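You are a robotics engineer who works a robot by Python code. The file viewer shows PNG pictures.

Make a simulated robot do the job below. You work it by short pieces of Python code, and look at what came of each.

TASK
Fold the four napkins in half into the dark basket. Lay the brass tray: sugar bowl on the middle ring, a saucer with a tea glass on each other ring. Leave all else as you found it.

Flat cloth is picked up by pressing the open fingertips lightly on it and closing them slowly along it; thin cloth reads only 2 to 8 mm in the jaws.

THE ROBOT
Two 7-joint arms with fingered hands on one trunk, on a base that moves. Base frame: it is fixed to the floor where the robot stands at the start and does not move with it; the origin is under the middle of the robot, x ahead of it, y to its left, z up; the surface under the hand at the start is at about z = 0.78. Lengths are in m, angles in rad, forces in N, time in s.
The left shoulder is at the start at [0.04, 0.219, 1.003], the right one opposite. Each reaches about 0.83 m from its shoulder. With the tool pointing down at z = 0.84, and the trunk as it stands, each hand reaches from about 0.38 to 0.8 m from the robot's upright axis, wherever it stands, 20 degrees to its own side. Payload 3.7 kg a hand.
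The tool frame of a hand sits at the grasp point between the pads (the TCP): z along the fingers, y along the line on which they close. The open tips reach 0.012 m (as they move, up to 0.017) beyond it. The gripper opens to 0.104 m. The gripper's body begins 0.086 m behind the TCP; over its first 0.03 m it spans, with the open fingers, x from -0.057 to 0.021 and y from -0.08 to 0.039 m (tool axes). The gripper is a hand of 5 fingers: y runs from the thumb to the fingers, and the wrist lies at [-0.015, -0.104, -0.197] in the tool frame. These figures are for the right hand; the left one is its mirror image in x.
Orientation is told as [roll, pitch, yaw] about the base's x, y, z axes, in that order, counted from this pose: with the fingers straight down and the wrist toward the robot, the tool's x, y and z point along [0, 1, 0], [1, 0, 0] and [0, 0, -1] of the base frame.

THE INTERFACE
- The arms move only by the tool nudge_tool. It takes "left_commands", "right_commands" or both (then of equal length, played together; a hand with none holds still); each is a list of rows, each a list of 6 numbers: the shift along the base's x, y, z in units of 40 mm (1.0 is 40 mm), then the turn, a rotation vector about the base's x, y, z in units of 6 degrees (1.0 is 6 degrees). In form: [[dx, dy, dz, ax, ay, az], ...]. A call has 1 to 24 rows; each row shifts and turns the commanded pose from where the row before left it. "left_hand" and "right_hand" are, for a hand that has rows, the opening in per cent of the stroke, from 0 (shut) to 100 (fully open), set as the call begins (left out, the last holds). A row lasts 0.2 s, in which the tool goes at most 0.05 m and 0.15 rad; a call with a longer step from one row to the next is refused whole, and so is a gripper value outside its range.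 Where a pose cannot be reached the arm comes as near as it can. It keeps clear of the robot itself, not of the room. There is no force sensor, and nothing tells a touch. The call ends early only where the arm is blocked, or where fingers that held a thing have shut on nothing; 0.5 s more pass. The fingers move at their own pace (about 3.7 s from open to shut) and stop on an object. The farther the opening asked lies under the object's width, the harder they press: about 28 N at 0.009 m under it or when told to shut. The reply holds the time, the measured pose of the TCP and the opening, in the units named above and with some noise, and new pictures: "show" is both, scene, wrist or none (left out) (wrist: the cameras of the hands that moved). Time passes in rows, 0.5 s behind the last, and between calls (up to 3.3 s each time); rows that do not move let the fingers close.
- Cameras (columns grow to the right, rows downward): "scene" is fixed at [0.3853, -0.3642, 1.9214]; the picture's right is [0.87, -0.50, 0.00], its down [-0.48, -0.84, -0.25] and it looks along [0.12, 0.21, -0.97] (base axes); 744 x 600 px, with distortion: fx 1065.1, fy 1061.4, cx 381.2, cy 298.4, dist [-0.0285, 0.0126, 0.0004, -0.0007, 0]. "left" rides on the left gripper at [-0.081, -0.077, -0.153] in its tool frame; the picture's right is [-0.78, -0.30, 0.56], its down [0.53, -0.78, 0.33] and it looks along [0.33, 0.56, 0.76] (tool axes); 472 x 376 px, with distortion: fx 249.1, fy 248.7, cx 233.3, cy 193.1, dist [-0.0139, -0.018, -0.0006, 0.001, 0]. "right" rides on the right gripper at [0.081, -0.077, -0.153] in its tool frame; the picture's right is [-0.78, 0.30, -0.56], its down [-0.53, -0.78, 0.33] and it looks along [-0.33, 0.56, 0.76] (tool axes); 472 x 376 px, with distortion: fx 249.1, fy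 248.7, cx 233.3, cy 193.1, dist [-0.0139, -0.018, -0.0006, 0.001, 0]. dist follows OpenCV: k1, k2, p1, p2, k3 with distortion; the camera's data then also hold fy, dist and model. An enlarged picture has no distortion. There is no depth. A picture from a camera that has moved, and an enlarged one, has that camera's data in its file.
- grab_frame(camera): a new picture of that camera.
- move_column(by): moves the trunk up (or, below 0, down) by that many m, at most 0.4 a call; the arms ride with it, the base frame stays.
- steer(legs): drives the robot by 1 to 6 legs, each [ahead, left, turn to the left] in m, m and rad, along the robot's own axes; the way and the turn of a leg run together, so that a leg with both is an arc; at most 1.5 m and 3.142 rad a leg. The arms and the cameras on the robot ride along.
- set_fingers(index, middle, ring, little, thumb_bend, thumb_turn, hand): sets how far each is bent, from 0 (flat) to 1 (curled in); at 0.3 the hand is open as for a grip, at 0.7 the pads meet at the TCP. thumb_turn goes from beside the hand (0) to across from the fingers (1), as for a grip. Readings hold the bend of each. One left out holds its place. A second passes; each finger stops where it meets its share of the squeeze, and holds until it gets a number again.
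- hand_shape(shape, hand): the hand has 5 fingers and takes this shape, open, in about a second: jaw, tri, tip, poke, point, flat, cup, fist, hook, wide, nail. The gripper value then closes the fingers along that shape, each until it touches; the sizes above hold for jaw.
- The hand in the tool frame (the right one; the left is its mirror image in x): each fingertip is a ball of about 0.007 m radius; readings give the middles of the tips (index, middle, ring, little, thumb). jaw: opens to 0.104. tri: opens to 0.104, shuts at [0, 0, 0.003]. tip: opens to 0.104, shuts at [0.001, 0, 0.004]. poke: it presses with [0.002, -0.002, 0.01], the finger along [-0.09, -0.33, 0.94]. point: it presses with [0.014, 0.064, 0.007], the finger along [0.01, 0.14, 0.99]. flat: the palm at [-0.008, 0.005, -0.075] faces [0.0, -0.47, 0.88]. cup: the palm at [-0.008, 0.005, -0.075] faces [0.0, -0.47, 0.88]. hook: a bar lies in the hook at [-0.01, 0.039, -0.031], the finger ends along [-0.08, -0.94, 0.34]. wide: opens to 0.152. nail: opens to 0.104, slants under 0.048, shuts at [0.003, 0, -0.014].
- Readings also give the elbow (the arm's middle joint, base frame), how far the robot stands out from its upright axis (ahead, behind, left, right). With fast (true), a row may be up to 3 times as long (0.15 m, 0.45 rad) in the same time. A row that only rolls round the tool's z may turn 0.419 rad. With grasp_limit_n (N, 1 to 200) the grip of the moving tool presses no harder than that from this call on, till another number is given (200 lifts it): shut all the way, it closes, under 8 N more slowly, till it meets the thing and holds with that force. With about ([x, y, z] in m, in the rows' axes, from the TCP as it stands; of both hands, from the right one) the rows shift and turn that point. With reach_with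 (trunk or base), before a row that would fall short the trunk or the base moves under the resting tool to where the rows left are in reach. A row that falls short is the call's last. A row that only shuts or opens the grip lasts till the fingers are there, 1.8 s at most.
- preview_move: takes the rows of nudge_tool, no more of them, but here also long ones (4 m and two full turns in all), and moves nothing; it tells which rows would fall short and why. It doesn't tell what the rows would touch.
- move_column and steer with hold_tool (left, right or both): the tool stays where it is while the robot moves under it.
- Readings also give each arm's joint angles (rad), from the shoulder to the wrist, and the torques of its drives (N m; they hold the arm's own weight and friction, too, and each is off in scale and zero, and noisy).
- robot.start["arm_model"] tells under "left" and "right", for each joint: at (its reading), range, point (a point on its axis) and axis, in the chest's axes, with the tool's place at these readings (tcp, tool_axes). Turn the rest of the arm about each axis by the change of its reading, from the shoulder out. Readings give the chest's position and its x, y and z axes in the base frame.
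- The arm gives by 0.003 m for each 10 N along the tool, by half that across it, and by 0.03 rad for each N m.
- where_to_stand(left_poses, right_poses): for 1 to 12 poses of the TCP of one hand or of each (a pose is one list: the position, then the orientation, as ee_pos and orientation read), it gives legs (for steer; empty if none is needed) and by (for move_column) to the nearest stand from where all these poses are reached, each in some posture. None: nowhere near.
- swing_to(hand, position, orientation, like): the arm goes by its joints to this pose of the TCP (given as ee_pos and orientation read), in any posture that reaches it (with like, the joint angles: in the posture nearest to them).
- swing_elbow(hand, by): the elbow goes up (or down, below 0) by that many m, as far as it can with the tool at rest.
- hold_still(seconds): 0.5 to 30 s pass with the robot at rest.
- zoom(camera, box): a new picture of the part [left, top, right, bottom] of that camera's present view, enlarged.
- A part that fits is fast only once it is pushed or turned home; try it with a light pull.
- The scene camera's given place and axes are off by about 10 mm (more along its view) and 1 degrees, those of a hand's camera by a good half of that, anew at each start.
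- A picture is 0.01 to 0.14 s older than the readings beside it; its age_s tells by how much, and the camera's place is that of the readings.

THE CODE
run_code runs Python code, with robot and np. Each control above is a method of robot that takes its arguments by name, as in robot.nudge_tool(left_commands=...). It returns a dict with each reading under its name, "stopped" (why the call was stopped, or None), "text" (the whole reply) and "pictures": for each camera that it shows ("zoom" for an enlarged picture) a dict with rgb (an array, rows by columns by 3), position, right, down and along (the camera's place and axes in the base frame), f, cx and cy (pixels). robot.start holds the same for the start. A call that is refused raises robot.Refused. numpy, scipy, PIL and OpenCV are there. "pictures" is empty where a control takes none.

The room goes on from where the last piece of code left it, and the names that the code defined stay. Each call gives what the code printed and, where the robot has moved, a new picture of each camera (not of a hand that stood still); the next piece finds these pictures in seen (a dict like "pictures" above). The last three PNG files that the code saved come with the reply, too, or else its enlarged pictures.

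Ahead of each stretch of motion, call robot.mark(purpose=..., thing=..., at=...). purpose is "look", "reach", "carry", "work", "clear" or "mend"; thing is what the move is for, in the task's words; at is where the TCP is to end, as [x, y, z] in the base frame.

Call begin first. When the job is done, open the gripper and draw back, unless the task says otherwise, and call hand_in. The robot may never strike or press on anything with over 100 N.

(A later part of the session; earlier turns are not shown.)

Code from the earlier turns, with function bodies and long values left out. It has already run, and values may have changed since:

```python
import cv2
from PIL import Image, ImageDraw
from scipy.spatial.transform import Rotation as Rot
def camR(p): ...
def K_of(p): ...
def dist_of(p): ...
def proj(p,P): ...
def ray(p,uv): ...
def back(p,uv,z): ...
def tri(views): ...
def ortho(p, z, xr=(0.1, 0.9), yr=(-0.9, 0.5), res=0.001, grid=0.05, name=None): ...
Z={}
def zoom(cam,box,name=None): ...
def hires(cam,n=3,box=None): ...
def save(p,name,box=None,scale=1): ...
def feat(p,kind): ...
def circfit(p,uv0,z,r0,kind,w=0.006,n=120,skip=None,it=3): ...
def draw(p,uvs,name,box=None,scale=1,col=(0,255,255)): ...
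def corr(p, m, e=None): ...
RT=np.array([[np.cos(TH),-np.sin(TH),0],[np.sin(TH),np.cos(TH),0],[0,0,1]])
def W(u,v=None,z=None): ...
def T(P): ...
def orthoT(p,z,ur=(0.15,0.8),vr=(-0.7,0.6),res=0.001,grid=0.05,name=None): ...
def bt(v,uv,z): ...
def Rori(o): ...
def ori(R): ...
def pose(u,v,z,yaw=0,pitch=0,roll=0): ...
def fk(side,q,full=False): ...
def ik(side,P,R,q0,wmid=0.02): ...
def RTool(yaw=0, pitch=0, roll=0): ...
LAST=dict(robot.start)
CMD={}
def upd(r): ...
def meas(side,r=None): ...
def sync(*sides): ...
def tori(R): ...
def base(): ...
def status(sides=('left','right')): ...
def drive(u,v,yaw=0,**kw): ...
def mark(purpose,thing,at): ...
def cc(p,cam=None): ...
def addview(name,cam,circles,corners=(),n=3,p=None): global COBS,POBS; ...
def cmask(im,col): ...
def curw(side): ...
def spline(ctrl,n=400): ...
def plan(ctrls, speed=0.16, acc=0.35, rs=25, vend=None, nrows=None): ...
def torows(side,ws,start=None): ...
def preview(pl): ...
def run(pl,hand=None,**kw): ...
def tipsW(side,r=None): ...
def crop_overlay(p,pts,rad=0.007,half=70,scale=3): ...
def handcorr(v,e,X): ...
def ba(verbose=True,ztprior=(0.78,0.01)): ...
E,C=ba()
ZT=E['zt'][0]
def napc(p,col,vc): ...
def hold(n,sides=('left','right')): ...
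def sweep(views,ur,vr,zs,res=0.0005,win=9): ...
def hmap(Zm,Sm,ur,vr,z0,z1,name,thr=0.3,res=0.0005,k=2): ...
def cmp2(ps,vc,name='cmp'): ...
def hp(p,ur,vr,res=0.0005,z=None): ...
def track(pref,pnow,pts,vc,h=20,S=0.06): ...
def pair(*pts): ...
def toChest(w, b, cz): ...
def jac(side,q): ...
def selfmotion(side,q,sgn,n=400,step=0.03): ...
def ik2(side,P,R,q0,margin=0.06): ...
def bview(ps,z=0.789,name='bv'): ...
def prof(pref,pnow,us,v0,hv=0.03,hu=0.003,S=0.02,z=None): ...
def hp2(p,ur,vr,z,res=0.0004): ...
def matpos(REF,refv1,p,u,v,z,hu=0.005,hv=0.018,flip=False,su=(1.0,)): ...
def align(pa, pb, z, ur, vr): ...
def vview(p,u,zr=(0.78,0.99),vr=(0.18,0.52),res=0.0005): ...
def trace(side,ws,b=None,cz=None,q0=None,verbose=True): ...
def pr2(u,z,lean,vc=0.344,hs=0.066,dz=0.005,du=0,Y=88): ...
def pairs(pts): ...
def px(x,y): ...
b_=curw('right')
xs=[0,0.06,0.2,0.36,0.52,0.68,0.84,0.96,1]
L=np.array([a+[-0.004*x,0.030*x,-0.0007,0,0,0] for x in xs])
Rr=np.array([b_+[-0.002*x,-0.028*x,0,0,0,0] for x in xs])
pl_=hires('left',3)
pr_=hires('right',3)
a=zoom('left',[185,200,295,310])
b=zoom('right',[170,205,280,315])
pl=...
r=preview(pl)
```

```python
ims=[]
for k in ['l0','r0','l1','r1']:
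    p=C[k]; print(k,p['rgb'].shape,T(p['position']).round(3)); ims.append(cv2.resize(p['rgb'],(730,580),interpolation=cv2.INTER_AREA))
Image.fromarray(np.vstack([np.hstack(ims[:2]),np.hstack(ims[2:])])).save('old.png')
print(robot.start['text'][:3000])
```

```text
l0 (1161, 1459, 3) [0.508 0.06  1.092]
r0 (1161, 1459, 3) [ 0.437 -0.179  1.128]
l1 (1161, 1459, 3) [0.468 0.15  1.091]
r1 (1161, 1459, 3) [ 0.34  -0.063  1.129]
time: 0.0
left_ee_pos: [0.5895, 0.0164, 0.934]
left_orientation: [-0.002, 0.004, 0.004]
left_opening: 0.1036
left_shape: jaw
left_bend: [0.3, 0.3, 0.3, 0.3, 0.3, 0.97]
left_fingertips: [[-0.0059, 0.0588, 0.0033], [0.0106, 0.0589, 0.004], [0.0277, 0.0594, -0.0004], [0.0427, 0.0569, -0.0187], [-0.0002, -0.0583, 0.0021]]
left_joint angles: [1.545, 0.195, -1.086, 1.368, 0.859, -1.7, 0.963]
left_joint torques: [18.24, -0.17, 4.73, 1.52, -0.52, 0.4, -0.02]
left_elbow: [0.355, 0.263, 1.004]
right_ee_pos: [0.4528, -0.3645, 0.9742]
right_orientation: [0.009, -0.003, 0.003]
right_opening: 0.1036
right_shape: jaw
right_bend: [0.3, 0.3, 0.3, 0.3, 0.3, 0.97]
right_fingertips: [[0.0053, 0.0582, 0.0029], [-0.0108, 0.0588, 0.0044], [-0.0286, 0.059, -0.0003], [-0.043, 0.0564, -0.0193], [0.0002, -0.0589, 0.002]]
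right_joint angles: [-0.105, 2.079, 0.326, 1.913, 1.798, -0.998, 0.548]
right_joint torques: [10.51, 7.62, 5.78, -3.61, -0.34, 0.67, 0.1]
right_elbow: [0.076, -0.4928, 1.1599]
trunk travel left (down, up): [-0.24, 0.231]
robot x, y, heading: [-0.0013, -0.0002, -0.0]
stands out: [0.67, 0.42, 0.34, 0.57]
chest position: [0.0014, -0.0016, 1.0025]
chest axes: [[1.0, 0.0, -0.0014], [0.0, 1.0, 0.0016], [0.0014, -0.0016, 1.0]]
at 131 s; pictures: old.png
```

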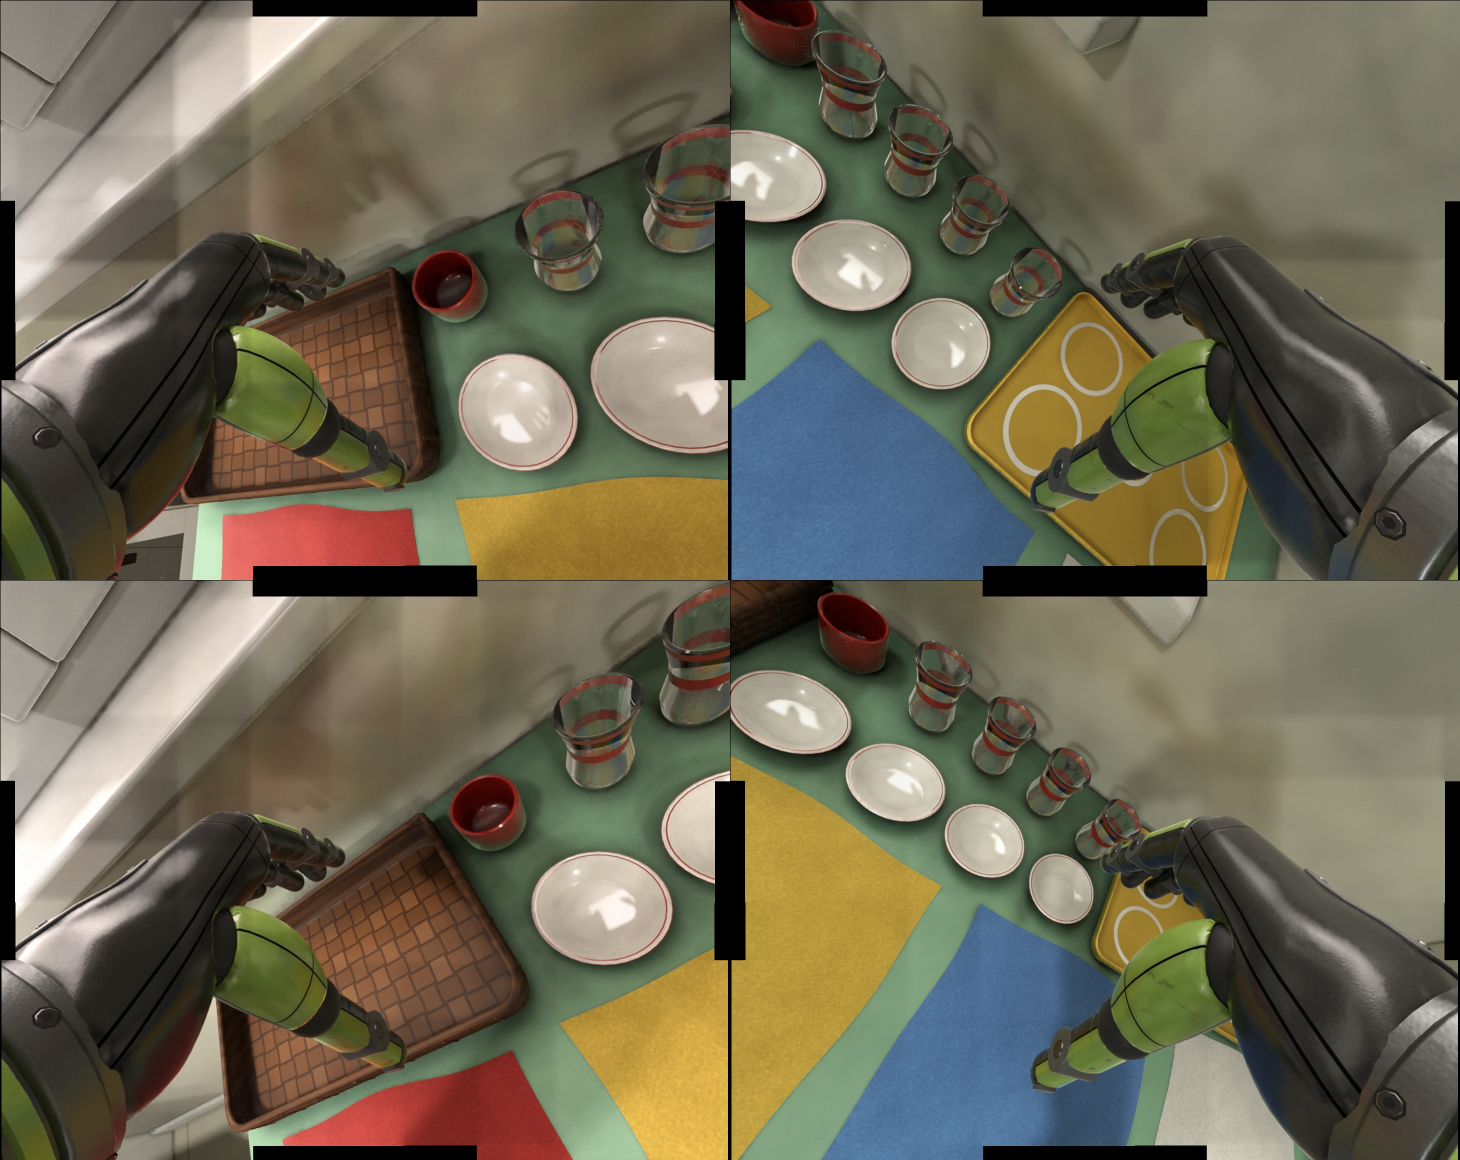

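```python
B2=np.array([-0.04,0.345,0]); cz=1.002
def c2t(P,b,cz): 
    return Rot.from_euler('z',b[2],degrees=True).apply(P)+[b[0],b[1],cz]
def swingsim(side,qa,qb,b):
    for t in np.linspace(0,1,9):
        q=qa+(qb-qa)*t; p,r,pts,_=fk(side,q,True)
        print(round(t,2),'tcp',c2t(p,b,cz).round(3),'elbow',c2t(pts[3],b,cz).round(2),'wrist',c2t(pts[5],b,cz).round(2),'z',r[:,2].round(2))
qn=np.array([1.54,0.2,-1.5,2.0,0.9,-1.6,1.7])
qa=trace('right',[(0.55,0.25,0.88,70,0,0),(0.52,0.24,0.95,40,0,4),(0.50,0.24,0.98,20,0,8)])[-1][0]
qb=trace('right',[(0.37,0.23,0.93,0,0,8)],b=B2,q0=qn)[-1][0]
swingsim('right',qa,qb,B2)
for s,sg in (('left',1),('right',-1)):
    ws=[(0.358,0.348+sg*0.096,0.79,0,0,-sg*8),(0.37,0.348+sg*0.096,0.92,0,0,-sg*8),(0.5,0.348+sg*0.096,0.91,0,0,-sg*8),(0.648,0.348+sg*0.096,0.805,0,2,-sg*8)]
    trace(s,ws,b=B2,q0=qn)
```

```text
r [ 0.55  0.25  0.88 70.    0.    0.  ] err 0.0000 [-0.79  2.14  0.72  1.66  2.35 -0.85 -0.68]
r [ 0.52  0.24  0.95 40.    0.    4.  ] err 0.0000 [-0.35  2.16  0.47  1.88  2.11 -0.81  0.12]
r [ 0.5   0.24  0.98 20.    0.    8.  ] err 0.0000 [-0.14  2.26  0.33  1.99  2.01 -0.79  0.63]
r [0.37 0.23 0.93 0.   0.   8.  ] err 0.0000 [ 1.68  0.81 -1.22  2.25  1.28 -1.64  1.43]
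0.0 tcp [0.406 0.071 0.98 ] elbow [ 0.05 -0.11  1.21] wrist [0.3  0.02 1.17] z [-0.01  0.14 -0.99]
0.12 tcp [0.383 0.016 0.974] elbow [ 0.   -0.15  1.16] wrist [ 0.27 -0.03  1.16] z [ 0.01  0.24 -0.97]
0.25 tcp [ 0.365 -0.005  0.952] elbow [-0.01 -0.17  1.11] wrist [ 0.26 -0.06  1.14] z [ 0.02  0.35 -0.94]
0.38 tcp [0.359 0.005 0.926] elbow [-0.01 -0.19  1.05] wrist [ 0.26 -0.07  1.11] z [-0.    0.45 -0.9 ]
0.5 tcp [0.362 0.041 0.907] elbow [ 0.03 -0.19  1.  ] wrist [ 0.27 -0.05  1.09] z [-0.05  0.5  -0.86]
0.62 tcp [0.369 0.09  0.9  ] elbow [ 0.07 -0.18  0.97] wrist [ 0.28 -0.01  1.08] z [-0.1   0.5  -0.86]
0.75 tcp [0.372 0.144 0.903] elbow [ 0.13 -0.16  0.97] wrist [0.29 0.05 1.09] z [-0.13  0.44 -0.89]
0.88 tcp [0.372 0.193 0.914] elbow [ 0.19 -0.13  0.99] wrist [0.29 0.12 1.11] z [-0.1   0.31 -0.94]
1.0 tcp [0.37 0.23 0.93] elbow [ 0.23 -0.09  1.04] wrist [0.27 0.19 1.12] z [ 0.    0.14 -0.99]
l [ 0.358  0.444  0.79   0.     0.    -8.   ] err 0.0000 [ 1.44  0.8  -1.52  2.37  0.84 -1.49  1.63]
l [ 0.37   0.444  0.92   0.     0.    -8.   ] err 0.0000 [ 1.65  0.74 -1.22  2.25  1.23 -1.67  1.48]
l [ 0.5    0.444  0.91   0.     0.    -8.   ] err 0.0000 [ 1.67  0.64 -1.38  1.77  1.17 -1.42  1.18]
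l [ 0.648  0.444  0.805  0.     2.    -8.   ] err 0.0000 [ 1.5   0.37 -1.45  1.08  1.08 -1.03  0.85]
r [0.358 0.252 0.79  0.    0.    8.   ] err 0.0000 [ 1.44  0.79 -1.52  2.37  0.83 -1.49  1.64]
r [0.37  0.252 0.92  0.    0.    8.   ] err 0.0000 [ 1.65  0.74 -1.23  2.25  1.23 -1.67  1.49]
r [0.5   0.252 0.91  0.    0.    8.   ] err 0.0000 [ 1.65  0.63 -1.36  1.77  1.15 -1.43  1.18]
r [0.648 0.252 0.805 0.    2.    8.   ] err 0.0000 [ 1.49  0.36 -1.44  1.08  1.07 -1.04  0.85]
at 131 s; pictures: none, as the robot has not moved
```

```python
mark('clear','yellow napkin',(0.5,0.35,0.96))
pl=plan({'left':[(0.561,0.433,0.83,-86,8,8),(0.54,0.45,0.90,-78,10,4),(0.47,0.49,0.96,-55,10,0)],
         'right':[(0.558,0.2646,0.83,88,8,-5),(0.545,0.25,0.90,75,4,0),(0.50,0.24,0.98,35,0,6)]},speed=0.16,acc=0.25,rs=35)
r=preview(pl)
if 'every row is in reach' in r['text']:
    r=run(pl,hand=38,grasp_limit_n=7); status()
    pl_=hires('left',3); pr_=hires('right',3)
    save(pl_,'L'); bview([pl_,pr_],0.7885)
```

```text
preview rows 12 : every row is in reach
left fingertips at the last pose, as now bent (base frame): [[0.588, 0.325, 0.96], [0.582, 0.369, 1.004], [0.595, 0.379, 1.011], [0.605, 0.384, 1.018], [0.567, 0.383, 0.95]]
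right fingertips at the last pose, as now bent (base frame): [[0.573, 0.117, 0.974], [0.547, 0.092, 1.024], [0.549, 0.075, 1.03], [0.552, 0.063, 1.036], [0.513, 0.095, 0.975]]
t 133.5 stopped None base [-0.0038  0.3793 16.097 ] chest z 1.0017
  left [0.4703 0.4883 0.9585] ypr [-54.8   9.8  -0.2] open 0.0354 meas-cmd mm [ 0.3 -1.7 -1.5] 
     q [1.862, 0.525, -1.543, 1.618, 1.946, -0.918, -0.15] tau [15.22, -1.14, 5.86, -1.84, 0.36, 0.72, 0.01] elbow [0.2  0.81 1.08]
  right [0.5004 0.2385 0.9778] ypr [34.8 -0.5  6.4] open 0.0389 meas-cmd mm [ 0.4 -1.5 -2.2] 
     q [-0.25, 2.155, 0.475, 1.915, 2.105, -0.887, 0.274] tau [10.58, 6.53, 5.89, -4.25, 0.07, 0.64, 0.01] elbow [ 0.22 -0.05  1.18]
at 134 s; pictures: scene, right, left, L.png, bv.png
```

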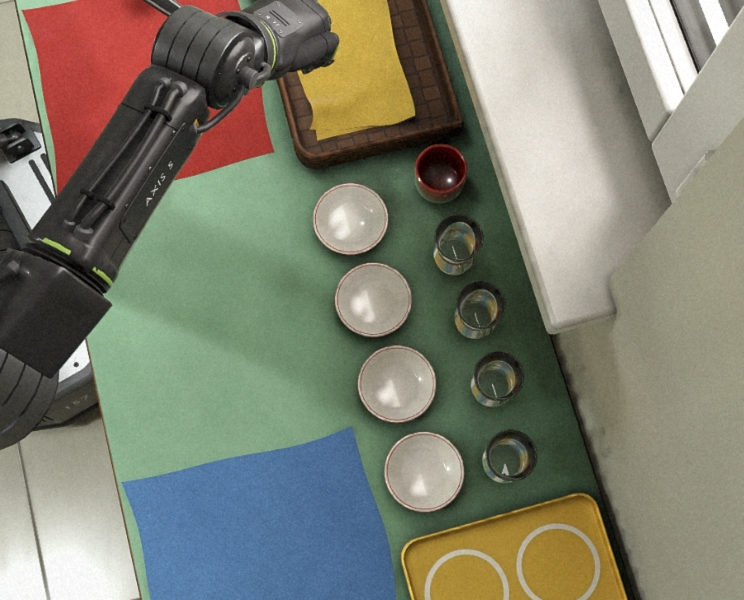

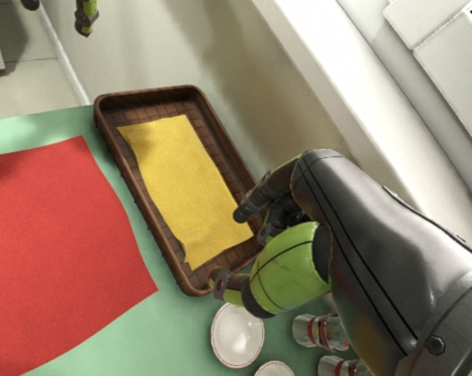

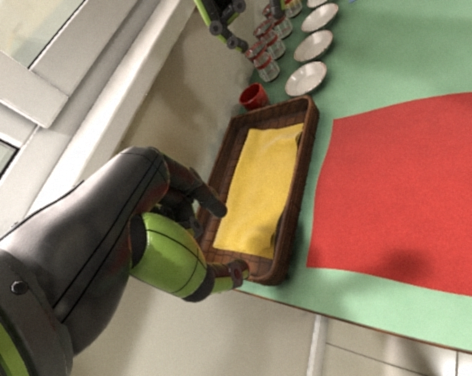

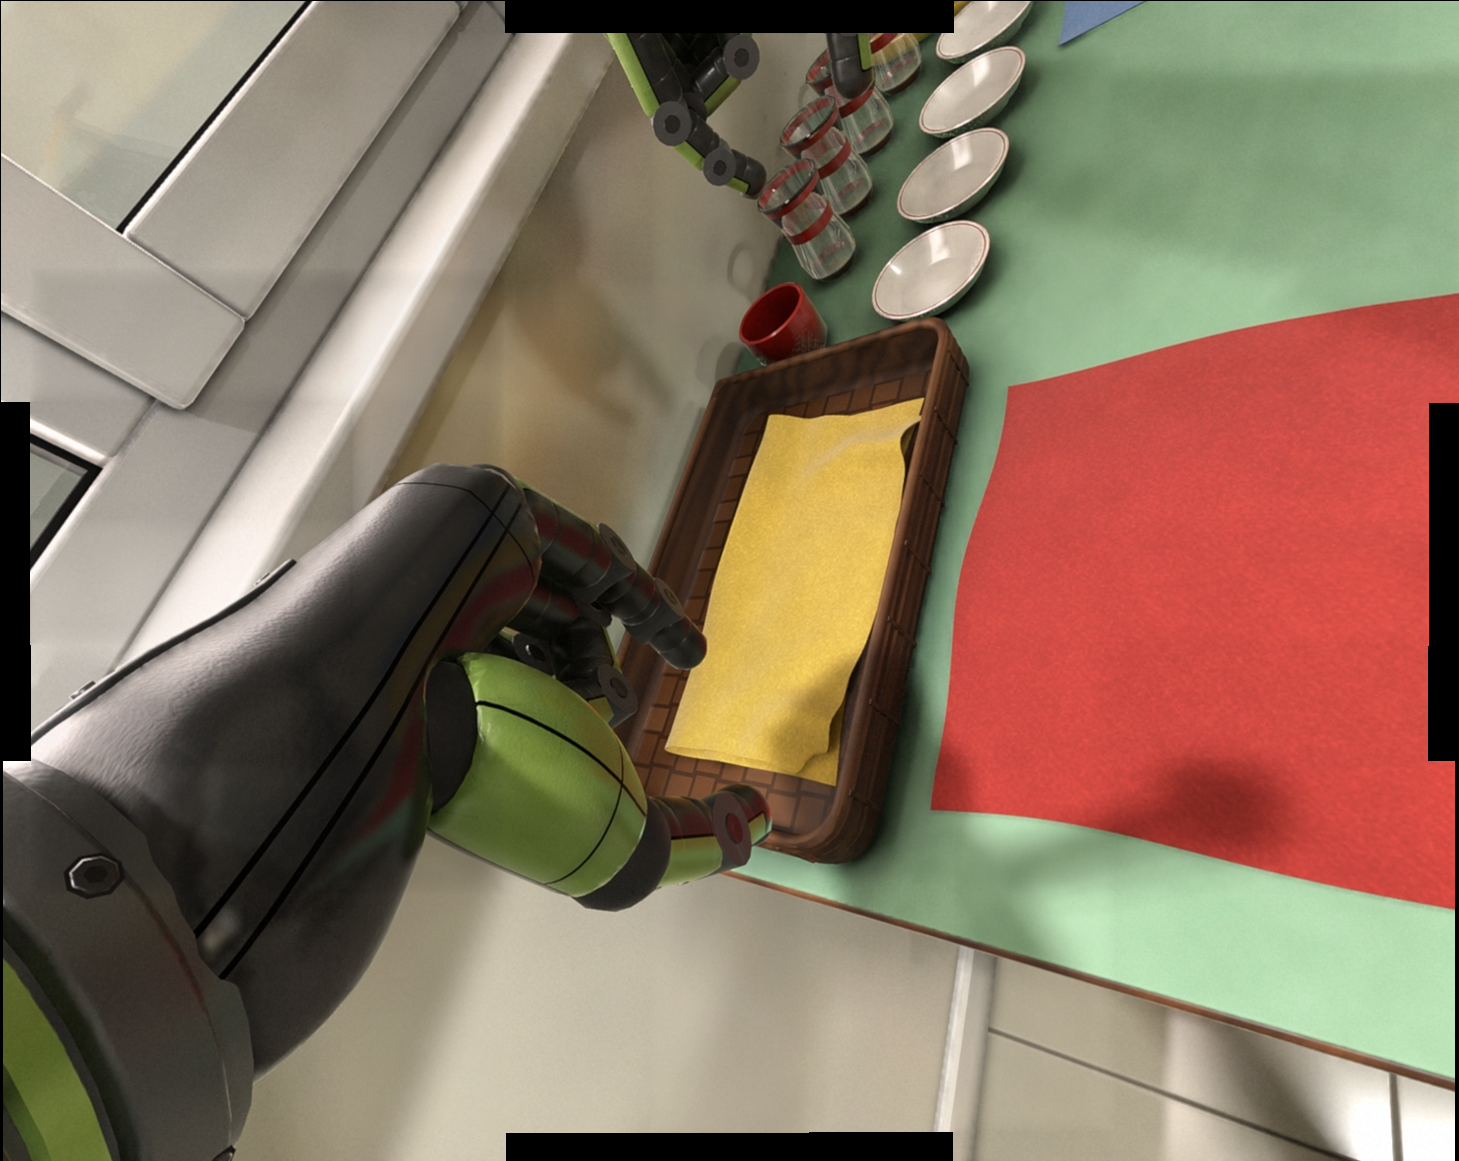

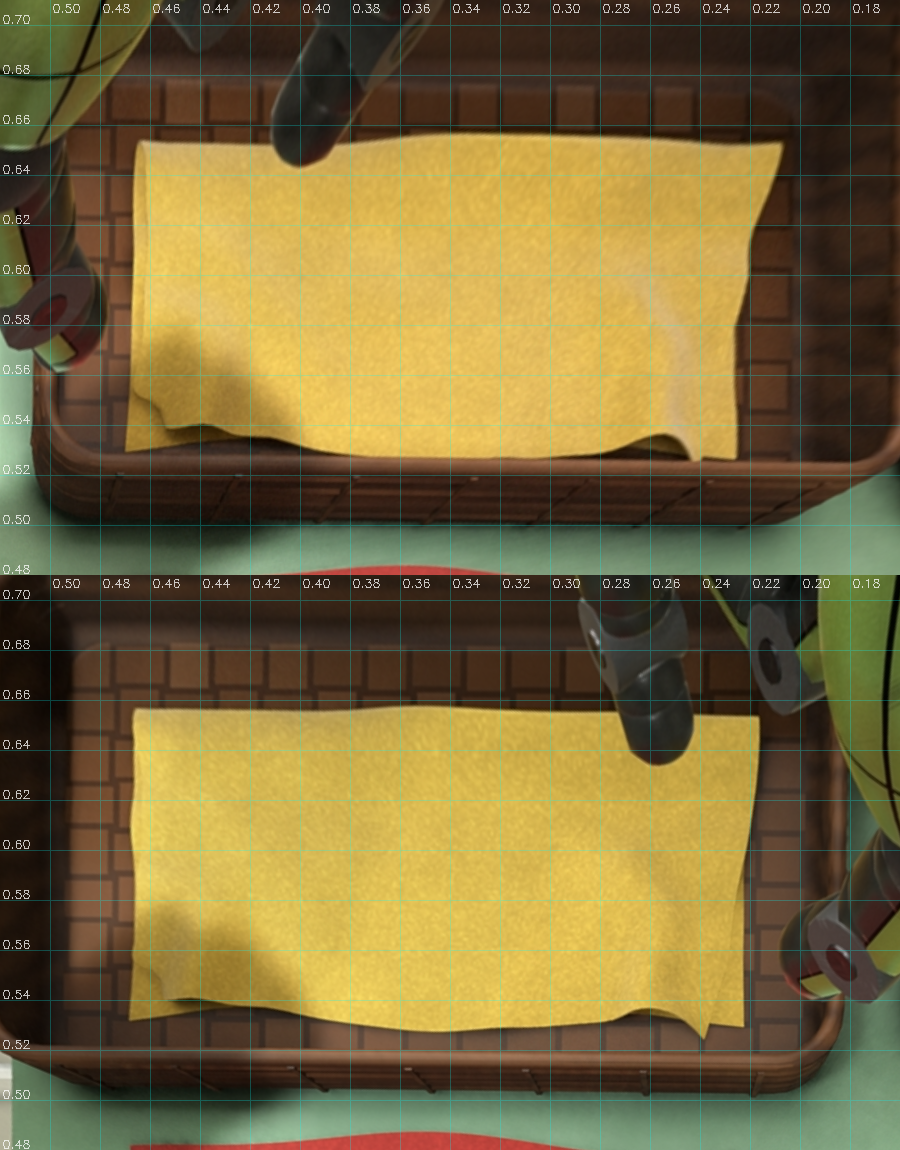

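```python
mark('reach','red napkin',(0.358,0.348,0.79))
r=drive(-0.04,0.345,0); status()
pl=plan({'left':[(0.41,0.41,0.95,-30,4,-4),(0.362,0.444,0.90,0,1.5,-8)]},speed=0.18,acc=0.3,rs=38)
r=preview(pl)
if 'every row is in reach' in r['text']:
    r=run(pl); status(('left',))
```

```text
leg [-0.0408 -0.029  -0.2809]
t 135.3 stopped None base [-0.0388  0.3433 -0.175 ] chest z 1.0017
  left [0.445  0.3161 0.9586] ypr [-71.1   9.8  -0.2] open 0.0354 meas-cmd mm [0. 0. 0.] 
     q [1.862, 0.525, -1.543, 1.616, 1.948, -0.918, -0.15] tau [15.54, -0.53, 6.06, -1.68, 0.28, 0.82, -0.04] elbow [0.27 0.7  1.08]
  right [0.4041 0.0679 0.9782] ypr [18.7 -0.5  6.4] open 0.0389 meas-cmd mm [0. 0. 0.] 
     q [-0.25, 2.155, 0.475, 1.915, 2.107, -0.888, 0.272] tau [10.98, 6.4, 5.88, -3.91, -0.03, 0.78, 0.08] elbow [ 0.06 -0.14  1.18]
preview rows 13 : every row is in reach
left fingertips at the last pose, as now bent (base frame): [[0.487, 0.332, 0.896], [0.461, 0.355, 0.945], [0.462, 0.373, 0.951], [0.464, 0.384, 0.956], [0.436, 0.346, 0.896]]
t 138.2 stopped None base [-0.0389  0.3432 -0.175 ] chest z 1.0018
  left [0.3613 0.4446 0.9005] ypr [-0.1  1.7 -8.1] open 0.0354 meas-cmd mm [-0.7  0.6  0.5] 
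     q [2.175, 0.791, -1.861, 2.334, 1.288, -1.253, 1.67] tau [11.08, -2.22, 4.79, -2.79, -0.51, 0.09, -0.03] elbow [0.2  0.77 1.13]
at 138 s; pictures: scene, right, left
```

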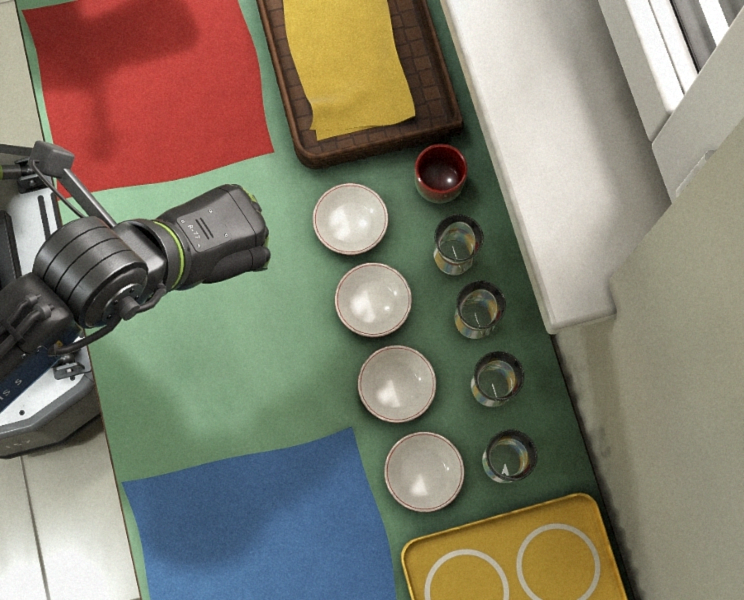

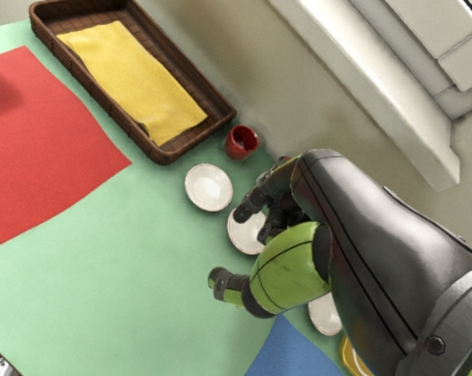

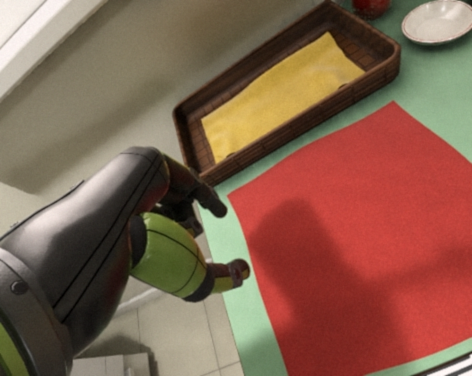

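```python
w=(0.364,0.243,0.915,0,1.5,8)
qb=trace('right',[w],q0=qn)[-1][0]
r=upd(robot.swing_to(hand='right',position=[float(x) for x in W(*w[:3])],orientation=[float(x) for x in ori(RT@RTool(*w[3:]))],like=[float(x) for x in qb]))
print(r['text'][:300]); CMD['right']=(W(*w[:3]),RT@RTool(*w[3:])); status()
pl_=hires('left',3); pr_=hires('right',3)
Image.fromarray(np.hstack([orthoT(cc(p),ZT,ur=(0.2,0.52),vr=(0.348-0.16,0.348+0.16),res=0.0005,grid=0.02) for p in (pl_,pr_)])).save('cmp.png')
REDV=(pl_,pr_)
```

```text
r [0.364 0.243 0.915 0.    1.5   8.   ] err 0.0000 [ 1.67  0.77 -1.26  2.3   1.21 -1.64  1.52]
time: 143.0
left_ee_pos: [0.4626, 0.3399, 0.8996]
left_orientation: [-0.141, -0.028, -0.256]
left_opening: 0.0354
left_shape: tip
left_bend: [0.54, 0.93, 0.95, 0.96, 0.56, 1.0]
left_fingertips: [[-0.0001, 0.0261, 0.0036], [0.0082, -0.0041, -0.0469], [0.0252, -0.0074, -0.0562], [0.036, -0.0081, -0.06
t 143.0 stopped None base [-0.0389  0.3432 -0.175 ] chest z 0.999
  left [0.3624 0.4452 0.8996] ypr [-0.1  1.6 -8.1] open 0.0354 meas-cmd mm [ 0.4  1.2 -0.4] 
     q [2.183, 0.791, -1.862, 2.328, 1.299, -1.248, 1.662] tau [11.13, -2.72, 4.29, -2.55, -0.65, 0.04, 0.02] elbow [0.2  0.77 1.13]
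  right [0.3643 0.2429 0.9152] ypr [0.1 1.6 8. ] open 0.0389 meas-cmd mm [ 0.3 -0.1  0.2] 
     q [1.646, 0.756, -1.216, 2.295, 1.208, -1.674, 1.503] tau [15.35, -0.09, 5.4, -1.59, -0.78, 0.38, 0.01] elbow [ 0.24 -0.08  1.02]
at 143 s; pictures: scene, right, cmp.png
```

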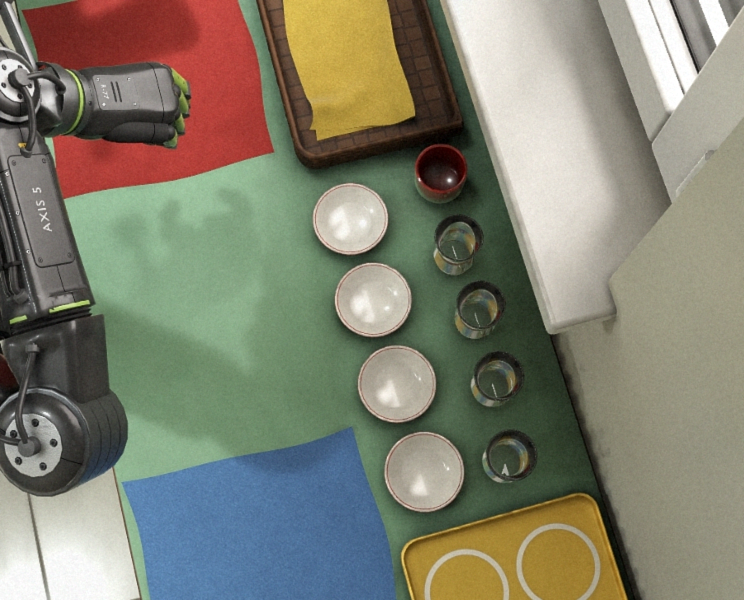

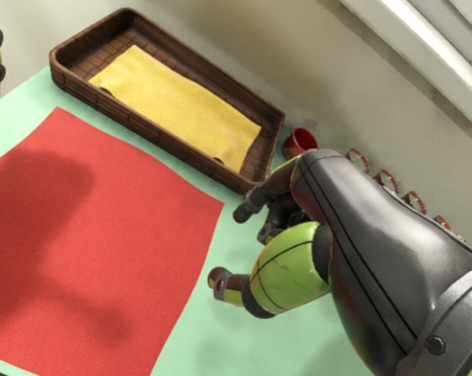

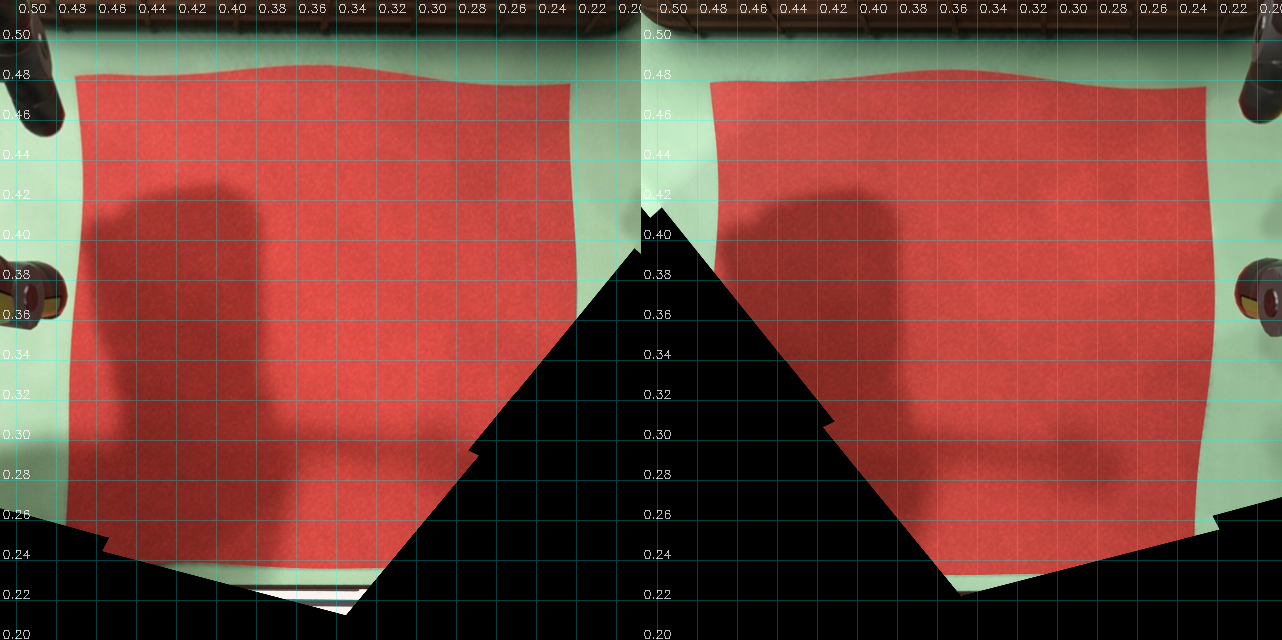

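```python
pl=plan({'left':[(0.360,0.443,0.84,0,1.3,-8),(0.360,0.443,0.791,0,1.3,-8)],'right':[(0.3565,0.250,0.84,0,1.3,8),(0.3565,0.250,0.791,0,1.3,8)]},speed=0.14,acc=0.25,vend=(0.025,0.008))
r=preview(pl)
if 'every row is in reach' in r['text']:
    r=run(pl); status()
    print(T(tipsW('left')).round(4)[[0,4]]); print(T(tipsW('right')).round(4)[[0,4]])
    a=zoom('left',[190,190,300,300]); b=zoom('right',[170,195,280,305])
    Image.fromarray(np.hstack([a['rgb'],b['rgb']])).save('z2.png')
```

```text
preview rows 9 : every row is in reach
left fingertips at the last pose, as now bent (base frame): [[0.485, 0.332, 0.787], [0.459, 0.354, 0.836], [0.46, 0.372, 0.843], [0.462, 0.384, 0.847], [0.434, 0.345, 0.787]]
right fingertips at the last pose, as now bent (base frame): [[0.434, 0.146, 0.788], [0.399, 0.139, 0.836], [0.392, 0.123, 0.842], [0.388, 0.112, 0.846], [0.382, 0.16, 0.787]]
t 145.2 stopped None base [-0.0389  0.3432 -0.175 ] chest z 1.0017
  left [0.3594 0.4439 0.7932] ypr [-0.2  1.7 -8.1] open 0.0359 meas-cmd mm [-0.6  0.9  2.2] 
     q [1.929, 0.747, -2.035, 2.389, 0.862, -1.206, 1.885] tau [10.32, -2.36, 3.23, -0.32, -0.12, 0.05, -0.05] elbow [0.23 0.76 1.08]
  right [0.3562 0.2501 0.7939] ypr [0.1 1.4 8.2] open 0.0392 meas-cmd mm [-0.3  0.1  2.9] 
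     q [1.382, 0.777, -1.445, 2.384, 0.801, -1.541, 1.614] tau [12.9, 0.08, 3.64, 0.69, -0.29, 0.15, -0.01] elbow [ 0.23 -0.09  0.96]
[[0.3856 0.4432 0.7904]
 [0.3324 0.4432 0.789 ]]
[[0.384  0.2515 0.7907]
 [0.329  0.2507 0.7898]]
at 145 s; pictures: scene, right, left, z2.png
```

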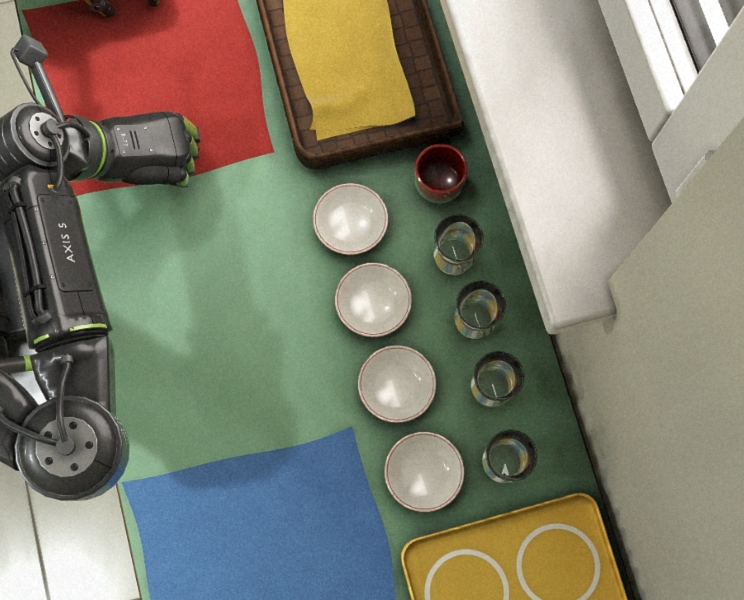

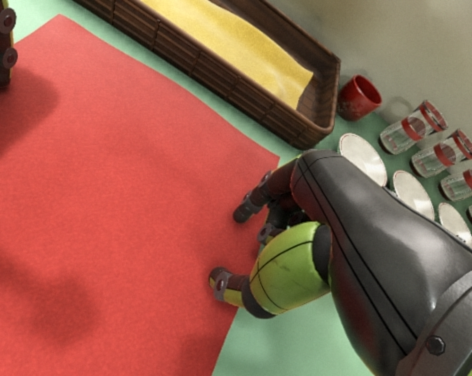

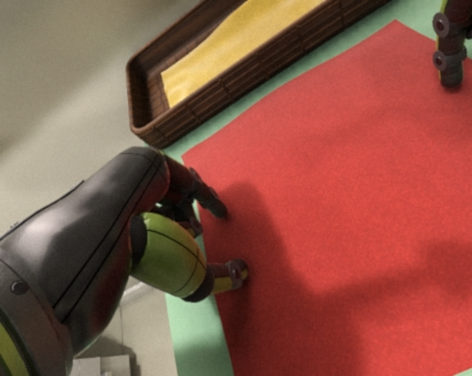

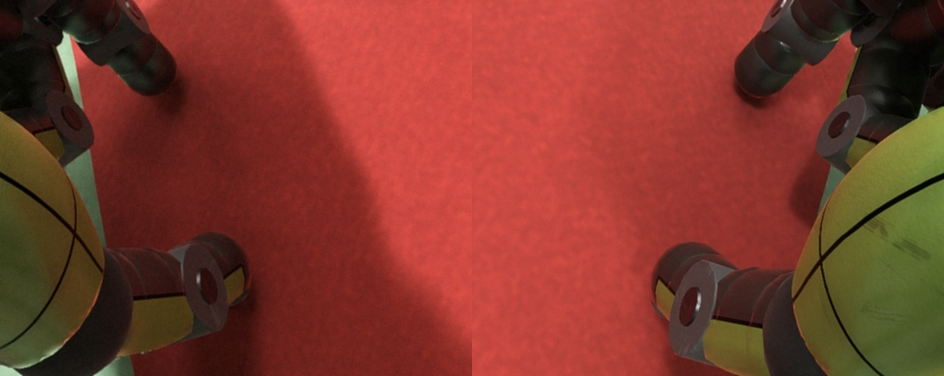

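```python
mark('work','red napkin',(0.358,0.348,0.792))
a=curw('left'); b_=curw('right')
n=10
L=np.array([a+[0,-0.001*i/n,0.0002,0,-0.8,0] for i in range(1,n+1)]); Rr=np.array([b_+[0,0.001*i/n,0.001,0,-0.6,0] for i in range(1,n+1)])
r=run({'left':L,'right':Rr},hand=0,grasp_limit_n=7); status()
print(T(tipsW('left')).round(4)[[0,4]]); print(T(tipsW('right')).round(4)[[0,4]])
pl_=hires('left',3); pr_=hires('right',3)
save(pl_,'L'); save(pr_,'R')
Image.fromarray(np.hstack([orthoT(cc(p),ZT,ur=(0.2,0.52),vr=(0.348-0.16,0.348+0.16),res=0.0005,grid=0.02) for p in (pl_,pr_)])).save('cmp.png')
```

```text
t 148.3 stopped None base [-0.0389  0.3432 -0.175 ] chest z 1.0015
  left [0.36   0.4426 0.792 ] ypr [-0.2  0.6 -7.8] open 0.0 meas-cmd mm [0.  0.6 0.8] 
     q [1.93, 0.737, -2.03, 2.372, 0.895, -1.201, 1.869] tau [11.28, -1.97, 4.13, -0.86, -0.62, -0.08, 0.01] elbow [0.23 0.76 1.08]
  right [0.355  0.2512 0.7932] ypr [0.1 0.7 7.9] open 0.0002 meas-cmd mm [-1.5  0.2  1.2] 
     q [1.386, 0.77, -1.443, 2.377, 0.817, -1.546, 1.611] tau [14.44, 0.3, 4.57, 0.37, -1.04, 0.12, 0.02] elbow [ 0.23 -0.08  0.96]
[[0.3559 0.4402 0.7917]
 [0.346  0.4417 0.789 ]]
[[0.3536 0.2558 0.7906]
 [0.3441 0.2524 0.7906]]
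at 148 s; pictures: scene, right, left, L.png, R.png, cmp.png
```

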